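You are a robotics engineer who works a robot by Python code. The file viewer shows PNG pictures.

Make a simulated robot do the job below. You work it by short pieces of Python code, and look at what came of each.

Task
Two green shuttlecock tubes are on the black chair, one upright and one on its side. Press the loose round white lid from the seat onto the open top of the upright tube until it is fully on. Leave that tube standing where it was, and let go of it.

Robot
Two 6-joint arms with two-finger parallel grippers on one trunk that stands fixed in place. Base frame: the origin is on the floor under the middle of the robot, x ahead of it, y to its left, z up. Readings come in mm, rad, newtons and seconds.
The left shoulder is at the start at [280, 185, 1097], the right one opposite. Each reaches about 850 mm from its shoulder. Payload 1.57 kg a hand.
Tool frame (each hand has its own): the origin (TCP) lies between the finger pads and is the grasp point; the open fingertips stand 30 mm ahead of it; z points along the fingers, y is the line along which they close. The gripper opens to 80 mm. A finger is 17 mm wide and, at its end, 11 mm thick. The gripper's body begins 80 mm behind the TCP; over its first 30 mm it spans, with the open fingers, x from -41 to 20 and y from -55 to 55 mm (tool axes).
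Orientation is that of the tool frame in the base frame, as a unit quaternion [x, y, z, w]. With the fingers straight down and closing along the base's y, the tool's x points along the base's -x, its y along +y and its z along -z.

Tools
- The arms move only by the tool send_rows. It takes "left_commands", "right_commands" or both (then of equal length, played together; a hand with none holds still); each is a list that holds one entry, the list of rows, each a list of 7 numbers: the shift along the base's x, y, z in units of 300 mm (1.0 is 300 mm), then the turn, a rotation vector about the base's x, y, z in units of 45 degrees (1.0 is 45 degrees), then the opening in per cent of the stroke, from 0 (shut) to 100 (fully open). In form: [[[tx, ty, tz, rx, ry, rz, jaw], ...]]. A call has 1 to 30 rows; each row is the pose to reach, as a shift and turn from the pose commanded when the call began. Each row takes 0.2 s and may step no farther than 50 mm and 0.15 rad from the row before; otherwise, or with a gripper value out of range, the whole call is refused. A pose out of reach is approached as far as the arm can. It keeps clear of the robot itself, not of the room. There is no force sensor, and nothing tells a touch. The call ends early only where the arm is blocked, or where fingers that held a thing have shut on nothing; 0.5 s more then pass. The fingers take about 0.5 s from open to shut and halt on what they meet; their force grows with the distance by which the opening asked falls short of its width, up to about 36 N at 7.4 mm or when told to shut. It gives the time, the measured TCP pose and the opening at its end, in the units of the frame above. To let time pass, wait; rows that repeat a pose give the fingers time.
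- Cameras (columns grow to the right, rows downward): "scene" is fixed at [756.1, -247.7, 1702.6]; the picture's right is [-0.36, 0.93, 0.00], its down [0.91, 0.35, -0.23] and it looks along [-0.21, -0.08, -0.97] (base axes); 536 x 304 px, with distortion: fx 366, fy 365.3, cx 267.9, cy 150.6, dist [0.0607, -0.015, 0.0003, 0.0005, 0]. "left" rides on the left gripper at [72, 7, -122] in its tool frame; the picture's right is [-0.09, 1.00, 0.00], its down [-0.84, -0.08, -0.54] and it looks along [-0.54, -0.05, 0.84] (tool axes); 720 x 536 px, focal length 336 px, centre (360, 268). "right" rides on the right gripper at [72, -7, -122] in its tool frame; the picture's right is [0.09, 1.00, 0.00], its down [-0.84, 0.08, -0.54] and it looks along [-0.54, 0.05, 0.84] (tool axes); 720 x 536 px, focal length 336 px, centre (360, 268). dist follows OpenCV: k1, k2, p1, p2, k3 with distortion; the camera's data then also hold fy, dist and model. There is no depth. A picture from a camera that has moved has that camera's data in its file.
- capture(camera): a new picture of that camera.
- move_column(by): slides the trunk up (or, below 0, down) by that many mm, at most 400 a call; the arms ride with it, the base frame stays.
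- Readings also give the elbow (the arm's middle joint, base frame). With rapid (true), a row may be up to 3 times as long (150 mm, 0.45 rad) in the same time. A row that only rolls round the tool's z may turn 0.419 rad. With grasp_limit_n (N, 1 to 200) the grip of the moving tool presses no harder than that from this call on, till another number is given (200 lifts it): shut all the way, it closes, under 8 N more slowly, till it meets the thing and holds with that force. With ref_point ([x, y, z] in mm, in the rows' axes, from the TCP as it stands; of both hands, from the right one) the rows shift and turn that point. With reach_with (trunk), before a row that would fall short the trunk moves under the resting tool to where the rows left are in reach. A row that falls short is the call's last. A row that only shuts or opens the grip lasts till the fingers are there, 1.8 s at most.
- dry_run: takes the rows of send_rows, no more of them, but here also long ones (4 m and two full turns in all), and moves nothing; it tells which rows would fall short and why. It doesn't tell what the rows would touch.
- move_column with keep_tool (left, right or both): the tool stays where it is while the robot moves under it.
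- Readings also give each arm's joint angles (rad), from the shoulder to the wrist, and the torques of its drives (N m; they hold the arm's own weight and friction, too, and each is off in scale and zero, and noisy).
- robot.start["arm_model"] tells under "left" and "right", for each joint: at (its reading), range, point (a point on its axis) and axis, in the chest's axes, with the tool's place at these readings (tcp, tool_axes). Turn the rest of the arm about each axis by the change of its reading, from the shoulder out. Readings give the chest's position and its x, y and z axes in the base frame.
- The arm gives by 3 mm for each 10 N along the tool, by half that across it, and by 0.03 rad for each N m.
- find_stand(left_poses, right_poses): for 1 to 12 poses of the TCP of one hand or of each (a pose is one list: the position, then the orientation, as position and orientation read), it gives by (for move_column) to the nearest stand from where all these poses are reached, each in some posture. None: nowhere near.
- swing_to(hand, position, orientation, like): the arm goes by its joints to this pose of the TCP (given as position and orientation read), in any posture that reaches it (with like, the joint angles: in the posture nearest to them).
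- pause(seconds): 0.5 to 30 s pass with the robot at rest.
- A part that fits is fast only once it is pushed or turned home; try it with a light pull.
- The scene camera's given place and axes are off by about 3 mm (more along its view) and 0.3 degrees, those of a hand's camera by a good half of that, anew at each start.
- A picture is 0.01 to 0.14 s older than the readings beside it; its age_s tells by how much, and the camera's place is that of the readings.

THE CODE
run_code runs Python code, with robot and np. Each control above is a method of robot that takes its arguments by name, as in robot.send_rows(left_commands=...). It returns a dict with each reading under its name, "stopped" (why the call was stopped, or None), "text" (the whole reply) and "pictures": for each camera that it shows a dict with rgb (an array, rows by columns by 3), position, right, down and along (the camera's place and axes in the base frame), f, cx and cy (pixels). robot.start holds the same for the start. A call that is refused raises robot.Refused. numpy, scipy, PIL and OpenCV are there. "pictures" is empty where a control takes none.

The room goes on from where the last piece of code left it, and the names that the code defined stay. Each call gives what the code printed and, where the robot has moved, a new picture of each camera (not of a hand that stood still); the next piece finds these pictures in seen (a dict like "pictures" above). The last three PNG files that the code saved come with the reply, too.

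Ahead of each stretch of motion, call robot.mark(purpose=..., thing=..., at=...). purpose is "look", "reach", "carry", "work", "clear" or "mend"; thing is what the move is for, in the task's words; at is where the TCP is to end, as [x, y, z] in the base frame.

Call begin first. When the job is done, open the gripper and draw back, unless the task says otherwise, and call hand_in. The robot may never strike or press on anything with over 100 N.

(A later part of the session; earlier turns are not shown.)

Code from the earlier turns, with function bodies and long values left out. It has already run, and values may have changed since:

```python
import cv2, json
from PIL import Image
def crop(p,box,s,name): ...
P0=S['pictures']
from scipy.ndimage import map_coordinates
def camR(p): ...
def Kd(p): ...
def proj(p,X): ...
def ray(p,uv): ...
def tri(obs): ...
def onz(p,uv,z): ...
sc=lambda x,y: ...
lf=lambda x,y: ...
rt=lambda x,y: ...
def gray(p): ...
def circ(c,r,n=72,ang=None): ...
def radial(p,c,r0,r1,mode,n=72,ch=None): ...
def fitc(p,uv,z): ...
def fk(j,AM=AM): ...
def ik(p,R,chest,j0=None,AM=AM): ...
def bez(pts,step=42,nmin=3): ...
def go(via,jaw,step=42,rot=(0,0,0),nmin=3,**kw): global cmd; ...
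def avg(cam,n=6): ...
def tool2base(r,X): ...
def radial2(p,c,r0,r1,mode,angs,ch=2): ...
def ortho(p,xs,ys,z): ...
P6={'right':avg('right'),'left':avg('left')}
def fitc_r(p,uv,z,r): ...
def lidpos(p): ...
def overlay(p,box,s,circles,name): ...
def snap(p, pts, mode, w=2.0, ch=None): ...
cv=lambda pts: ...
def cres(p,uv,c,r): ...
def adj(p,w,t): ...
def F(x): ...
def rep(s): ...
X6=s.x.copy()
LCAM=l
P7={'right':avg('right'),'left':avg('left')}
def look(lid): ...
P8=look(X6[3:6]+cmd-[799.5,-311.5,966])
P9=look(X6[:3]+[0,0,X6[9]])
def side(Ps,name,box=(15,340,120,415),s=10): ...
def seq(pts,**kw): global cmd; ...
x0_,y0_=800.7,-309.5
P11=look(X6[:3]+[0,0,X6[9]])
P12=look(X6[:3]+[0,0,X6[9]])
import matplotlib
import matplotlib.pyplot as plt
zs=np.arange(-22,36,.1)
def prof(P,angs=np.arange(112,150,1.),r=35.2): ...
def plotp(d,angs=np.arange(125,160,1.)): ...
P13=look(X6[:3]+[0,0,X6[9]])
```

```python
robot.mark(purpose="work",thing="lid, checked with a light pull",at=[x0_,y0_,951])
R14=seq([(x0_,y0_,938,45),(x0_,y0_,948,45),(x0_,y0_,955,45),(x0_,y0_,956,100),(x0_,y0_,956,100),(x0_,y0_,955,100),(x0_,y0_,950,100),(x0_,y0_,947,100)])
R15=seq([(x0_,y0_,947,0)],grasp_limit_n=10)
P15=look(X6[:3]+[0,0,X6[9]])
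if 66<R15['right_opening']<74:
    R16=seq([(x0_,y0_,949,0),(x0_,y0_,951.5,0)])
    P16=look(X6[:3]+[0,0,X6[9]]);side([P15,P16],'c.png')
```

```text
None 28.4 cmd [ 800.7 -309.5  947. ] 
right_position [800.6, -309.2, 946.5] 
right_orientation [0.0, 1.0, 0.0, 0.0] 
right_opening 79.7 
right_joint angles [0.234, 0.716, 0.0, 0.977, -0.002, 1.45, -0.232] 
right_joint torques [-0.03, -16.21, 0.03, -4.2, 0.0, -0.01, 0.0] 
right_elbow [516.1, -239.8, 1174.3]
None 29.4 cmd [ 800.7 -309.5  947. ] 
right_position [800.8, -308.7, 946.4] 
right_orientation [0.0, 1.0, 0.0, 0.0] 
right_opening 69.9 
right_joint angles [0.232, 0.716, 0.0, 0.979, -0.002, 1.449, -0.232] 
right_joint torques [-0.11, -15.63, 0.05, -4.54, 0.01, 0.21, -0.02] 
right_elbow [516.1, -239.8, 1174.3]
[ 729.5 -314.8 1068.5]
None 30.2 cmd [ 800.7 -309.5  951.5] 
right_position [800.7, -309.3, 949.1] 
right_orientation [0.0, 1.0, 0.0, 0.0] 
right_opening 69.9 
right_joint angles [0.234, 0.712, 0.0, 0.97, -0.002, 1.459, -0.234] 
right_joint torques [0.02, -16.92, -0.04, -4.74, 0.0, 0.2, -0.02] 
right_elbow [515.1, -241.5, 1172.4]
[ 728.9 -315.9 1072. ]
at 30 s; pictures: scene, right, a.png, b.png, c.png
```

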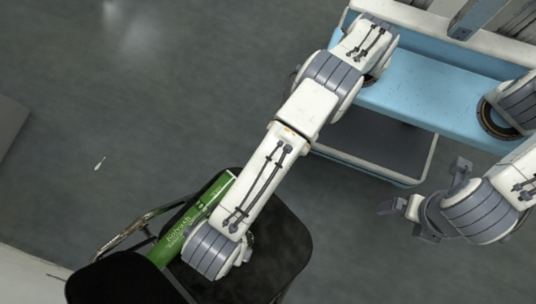

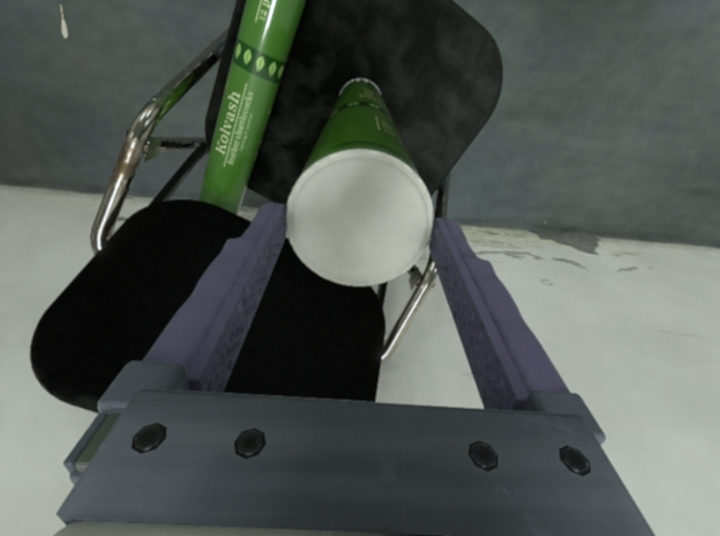

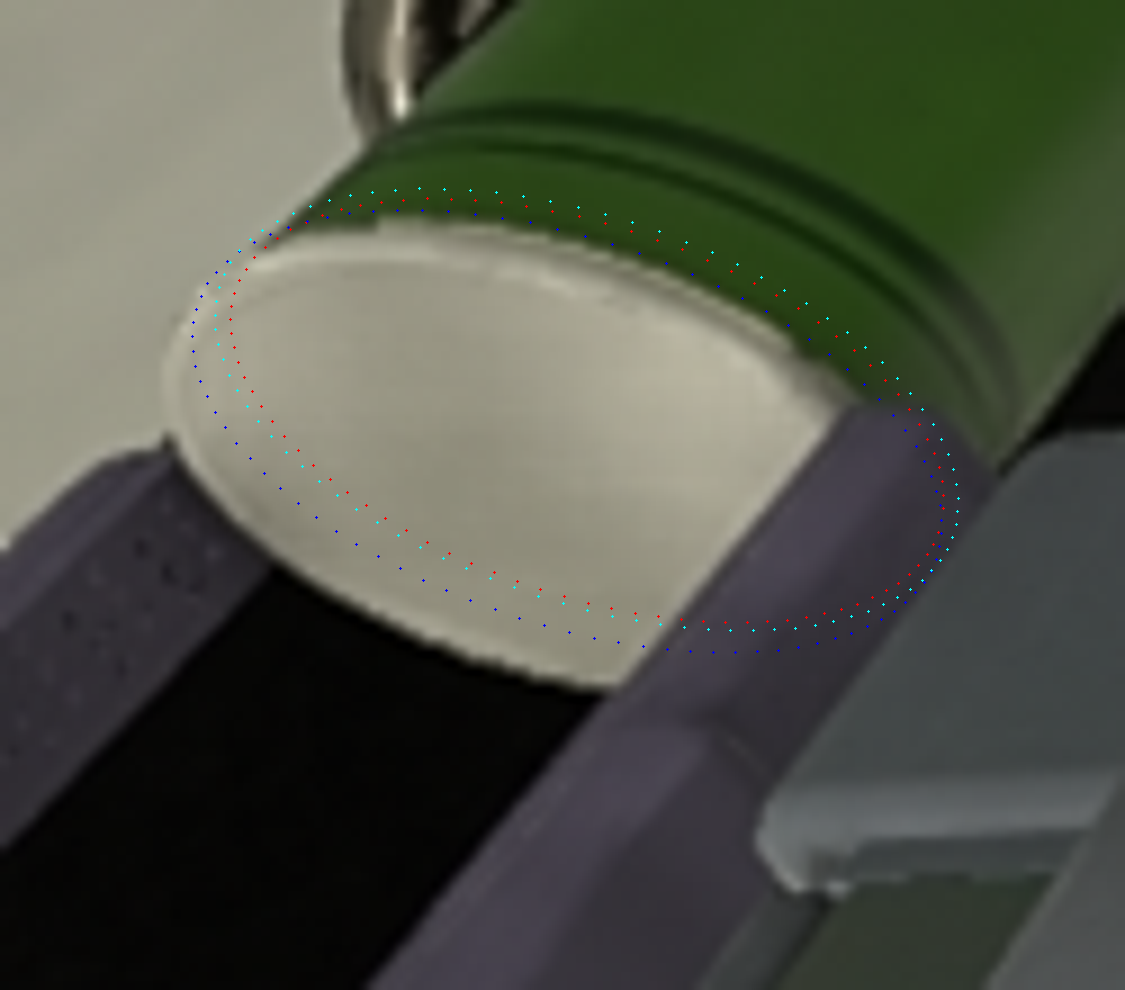

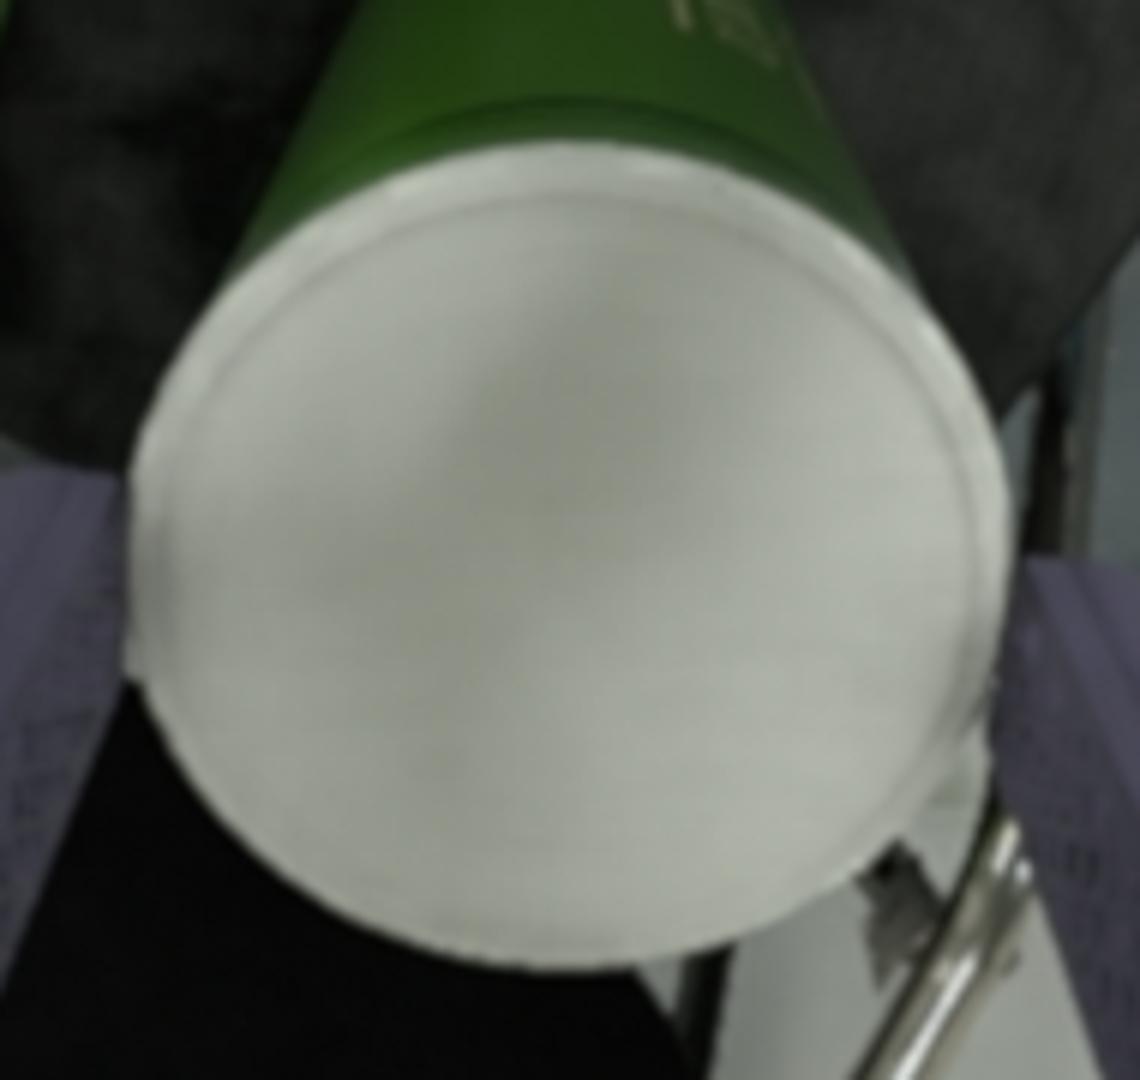

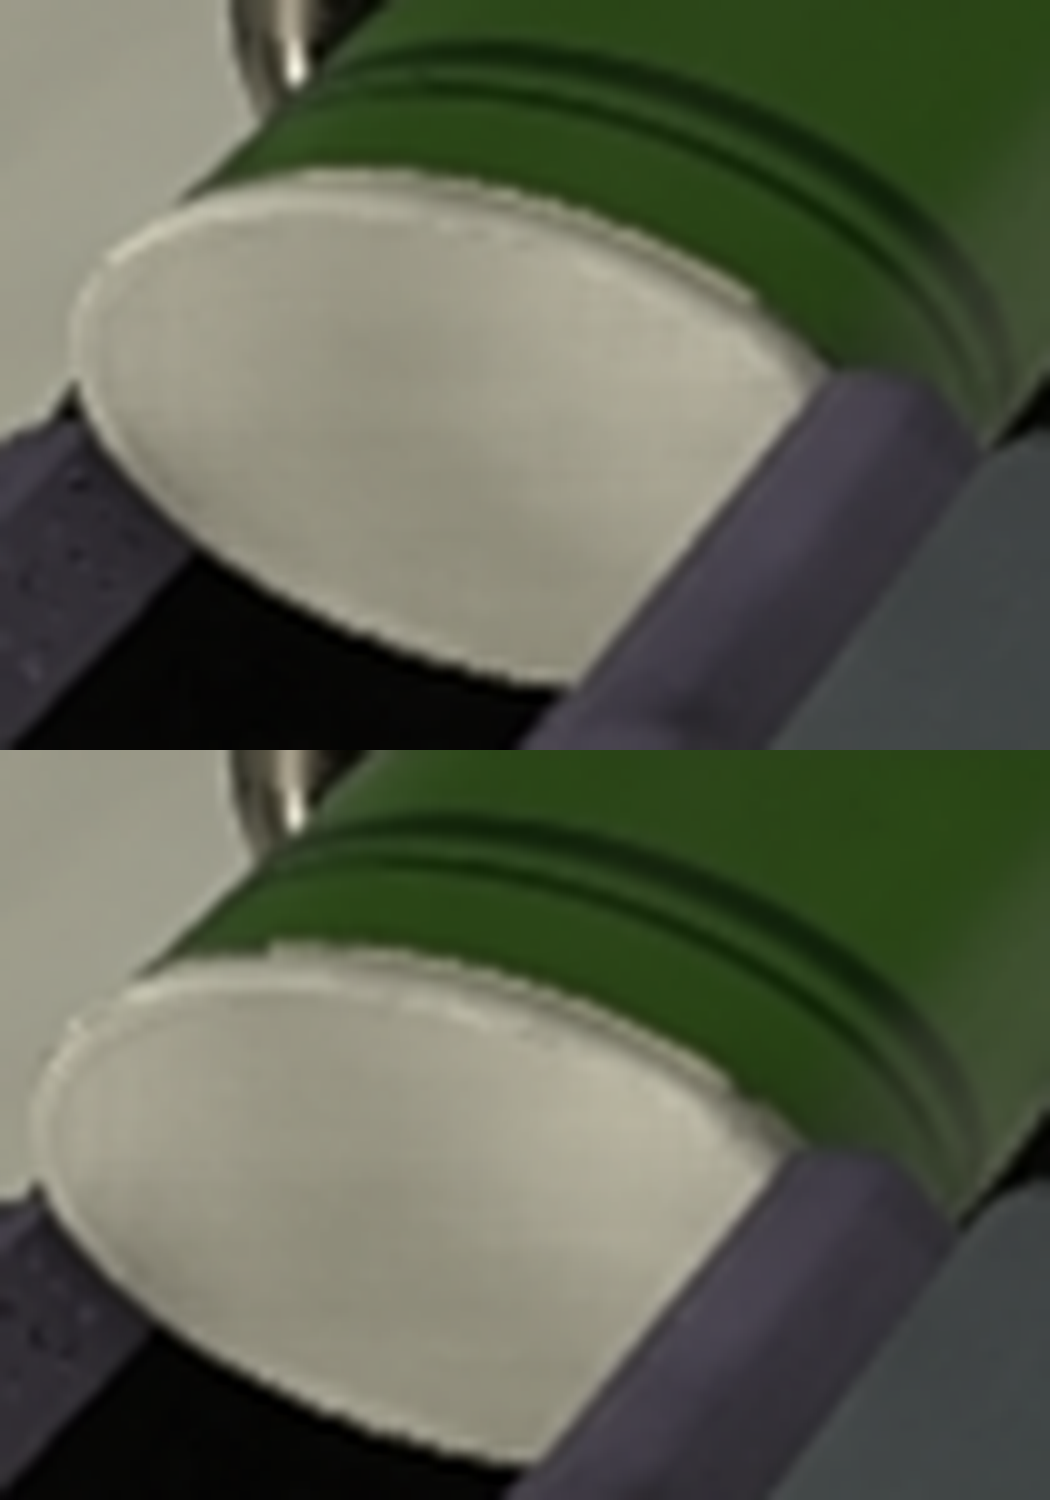

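```python
def plotp2(d,angs=np.arange(125,160,1.)):
    im=np.full((800,1400,3),255,np.uint8);cols=[(0,0,0),(255,0,0),(0,160,0),(0,0,255),(255,140,0),(200,0,200),(0,190,190)]
    fx=lambda z:(z+16)*50
    for z in range(-16,13):
        cv2.line(im,(fx(z),0),(fx(z),780),(225,225,225));cv2.putText(im,str(z),(fx(z)-8,795),0,.4,(0,0,0))
    for i,(k,(P,dz)) in enumerate(d.items()):
        v=prof(P,angs);m=(zs>-11.5+dz)&(zs<-7+dz);z0=zs[m][np.argmin(v[m])];print(k,round(z0,2))
        cv2.polylines(im,[np.c_[fx(zs-z0-8.5),780-v*4].astype(np.int32)],False,cols[i],1,cv2.LINE_AA);cv2.putText(im,k,(20,30+25*i),0,.7,cols[i],2)
    Image.fromarray(im).save('a.png')
plotp2(dict(P9=(P9,0),P11=(P11,0),P13=(P13,0),P15=(P15,0),P16=(P16,3)))
```

```text
P9 -10.5
P11 -9.6
P13 -9.1
P15 -9.5
P16 -6.1
at 30 s; pictures: a.png
```

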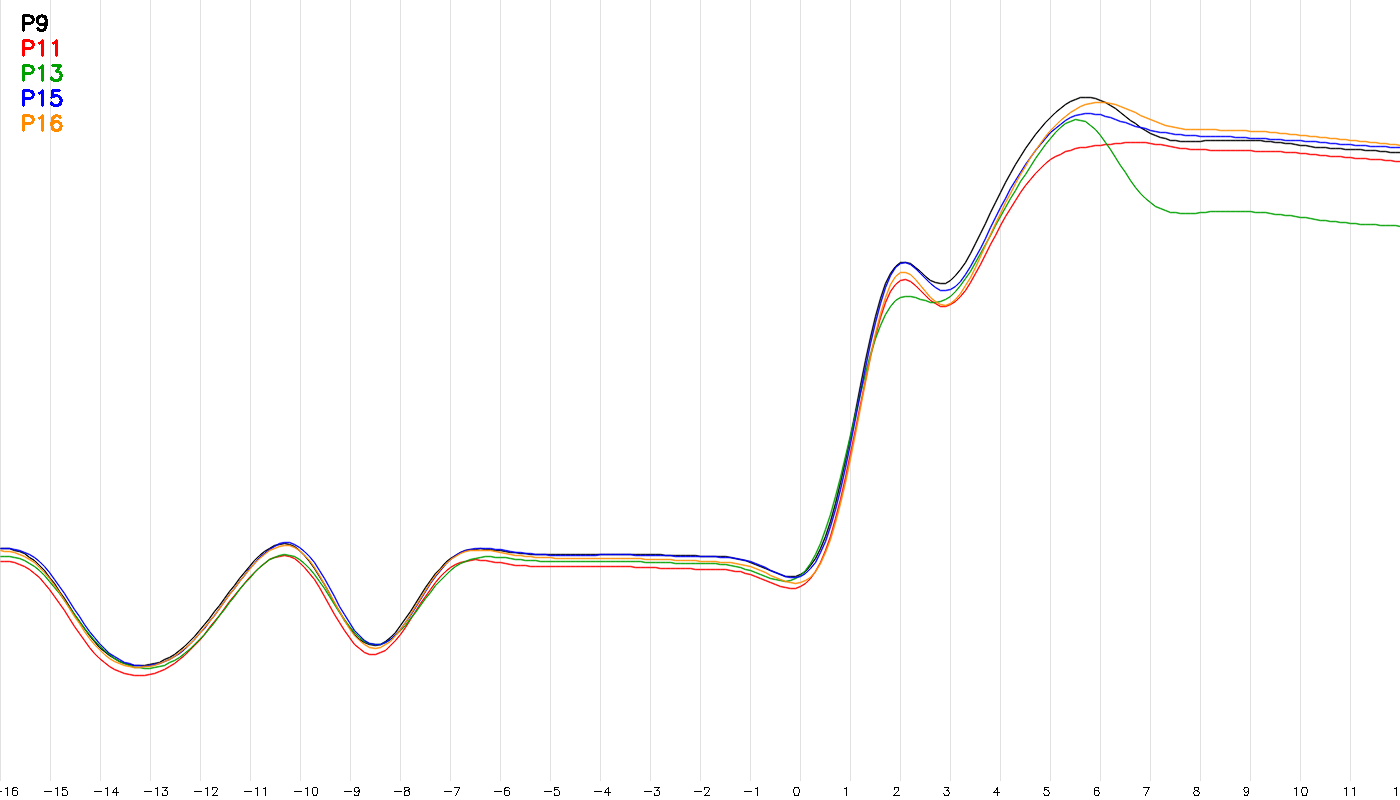

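```python
robot.mark(purpose="carry",thing="upright tube, left standing where it was",at=[x0_,y0_,946])
R17=seq([(x0_,y0_,948.5,0),(x0_,y0_,946,0)])
robot.mark(purpose="clear",thing="upright tube with its lid",at=[680,-310,1040])
W,_=bez([[x0_,y0_,956],[x0_,y0_,1010],[760,-310,1030],[680,-310,1040]],step=36)
R18=seq([(x0_,y0_,946,100),(x0_,y0_,956,100)]+[(*w,100) for w in W])
robot.pause(seconds=1)
P18=look(X6[:3]+[0,0,X6[9]]);P18['scene']=avg('scene',3)
a=np.hstack([np.array(Image.fromarray(p['scene']['rgb']).crop((130,150,330,304)).resize((800,616),Image.BICUBIC)) for p in (P0,P18)]);Image.fromarray(a).save('c.png')
u=proj(P18['right'],[800.5,-309.5,918])[0].astype(int);crop(P18['right'],(u[0]-65,u[1]-65,u[0]+65,u[1]+50),8,'b.png')
```

```text
None 31.1 cmd [ 800.7 -309.5  946. ] 
right_position [800.6, -309.7, 945.8] 
right_orientation [0.0, 1.0, -0.001, 0.001] 
right_opening 69.9 
right_joint angles [0.234, 0.714, 0.0, 0.983, -0.002, 1.445, -0.234] 
right_joint torques [-0.17, -14.4, 0.01, -3.95, 0.06, 0.2, -0.02] 
right_elbow [515.1, -241.5, 1172.4]
None 33.8 cmd [ 680. -310. 1040.] 
right_position [679.9, -306.6, 1038.9] 
right_orientation [0.0, 1.0, 0.0, 0.001] 
right_opening 79.7 
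right_joint angles [0.297, 0.283, 0.0, 1.372, 0.0, 1.487, -0.297] 
right_joint torques [-0.1, -11.19, -0.01, -4.34, -0.05, 0.21, 0.01] 
right_elbow [399.5, -221.7, 1252.3]
[ 607.6 -315.3 1159.9]
at 35 s; pictures: scene, right, a.png, c.png, b.png
```

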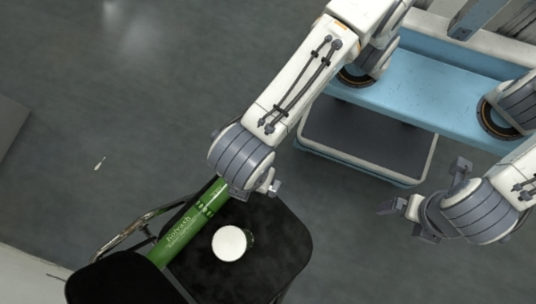

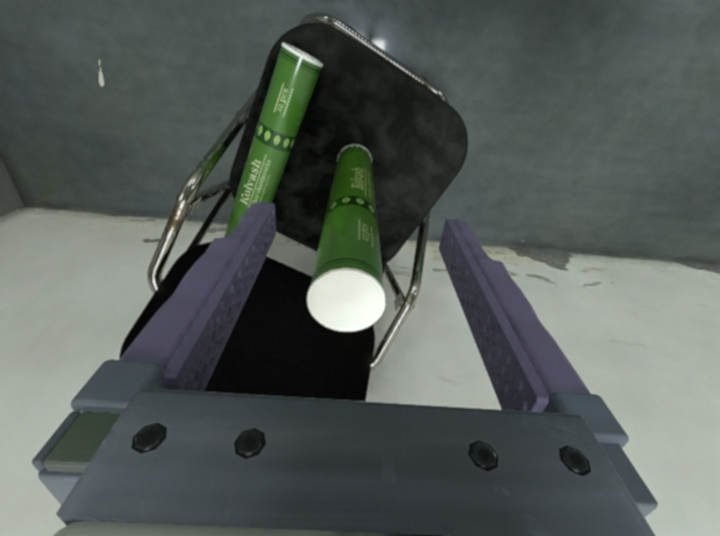

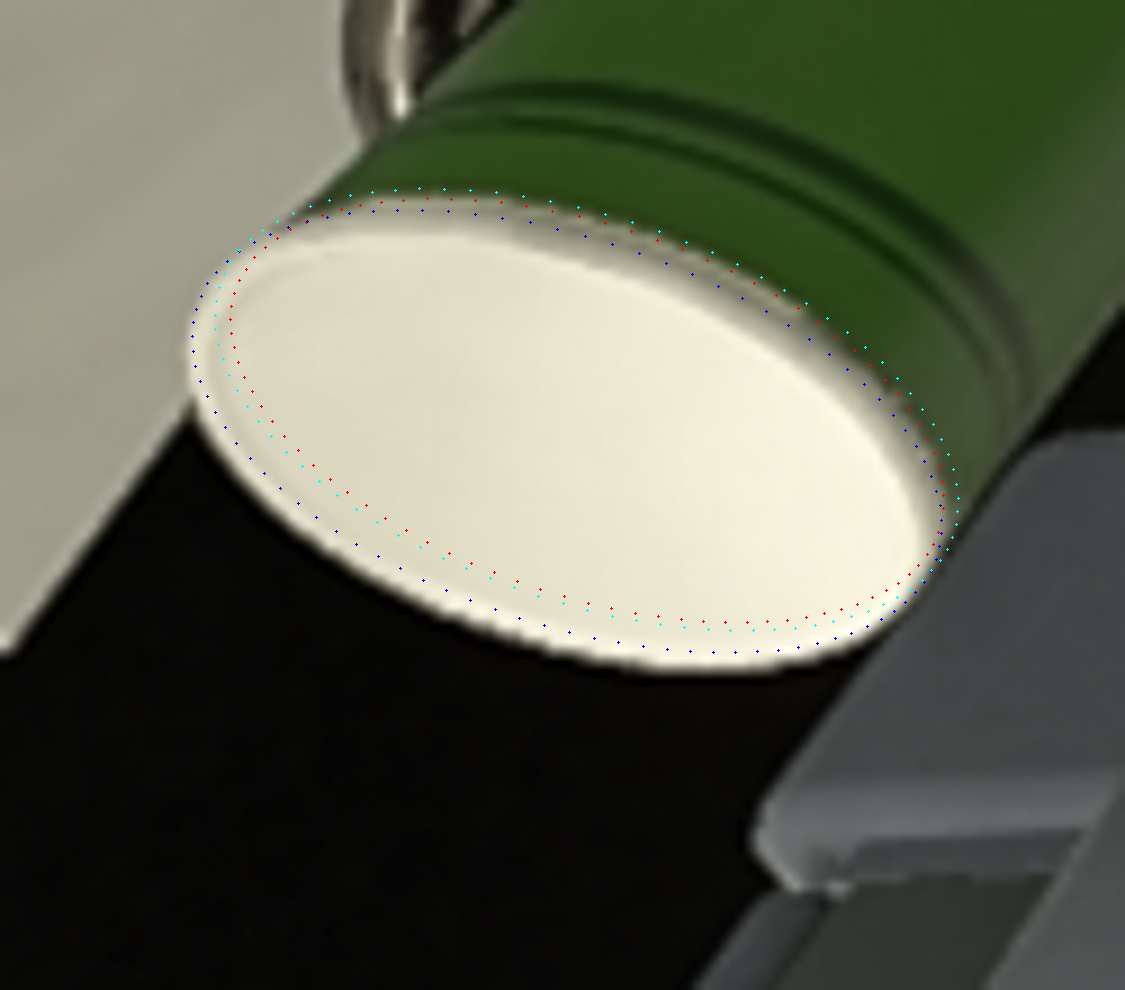

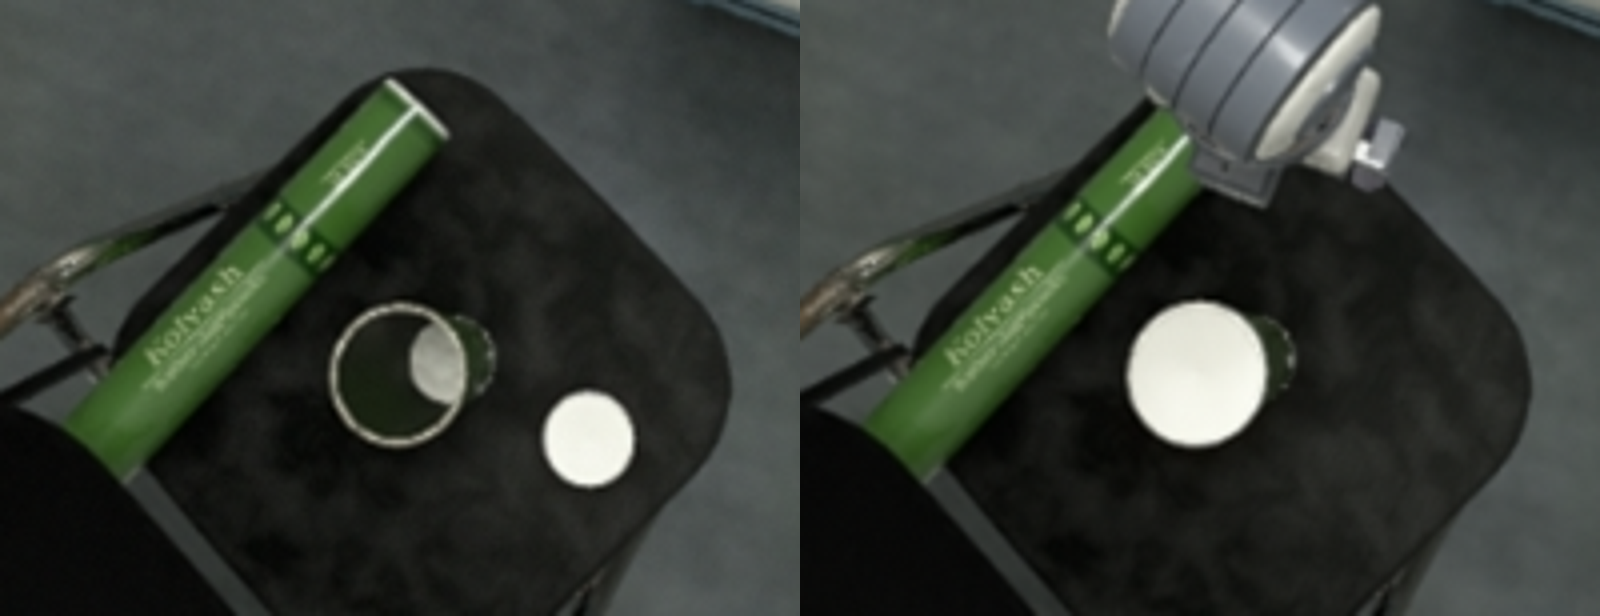

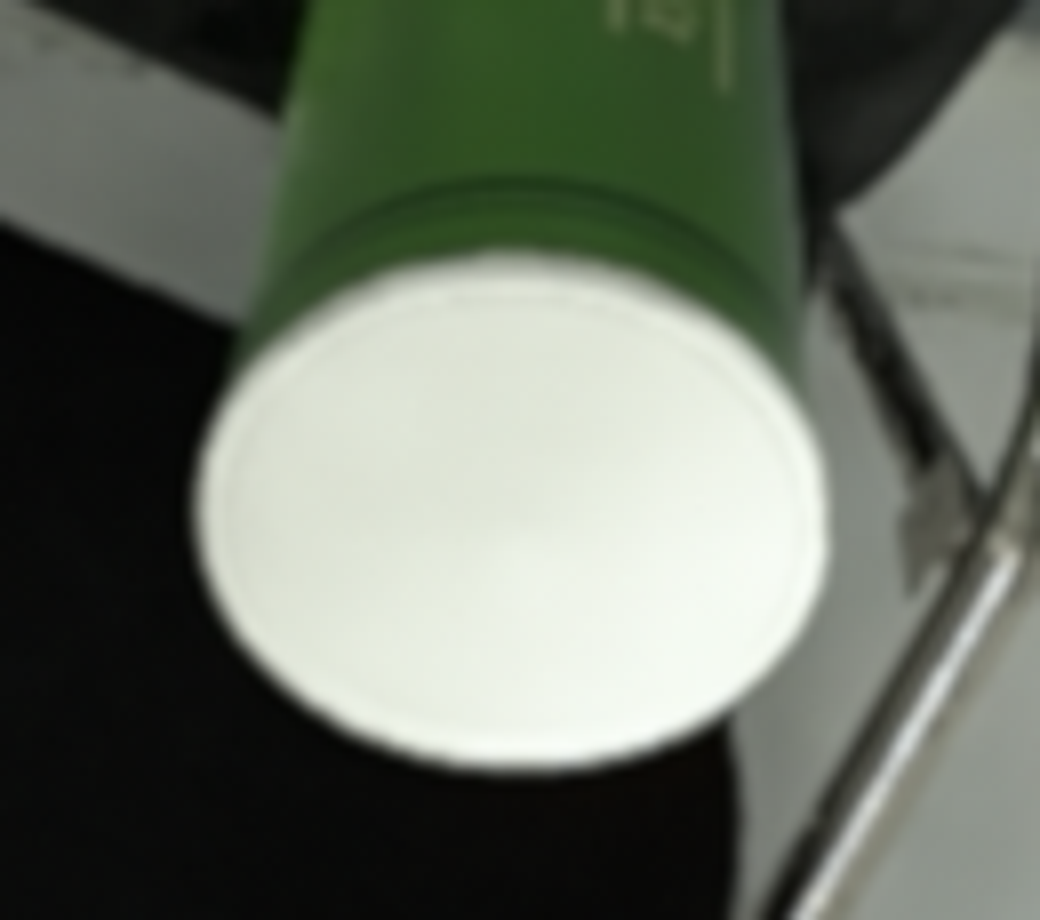

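Request:
hand_in()

```text
Handed in.
```

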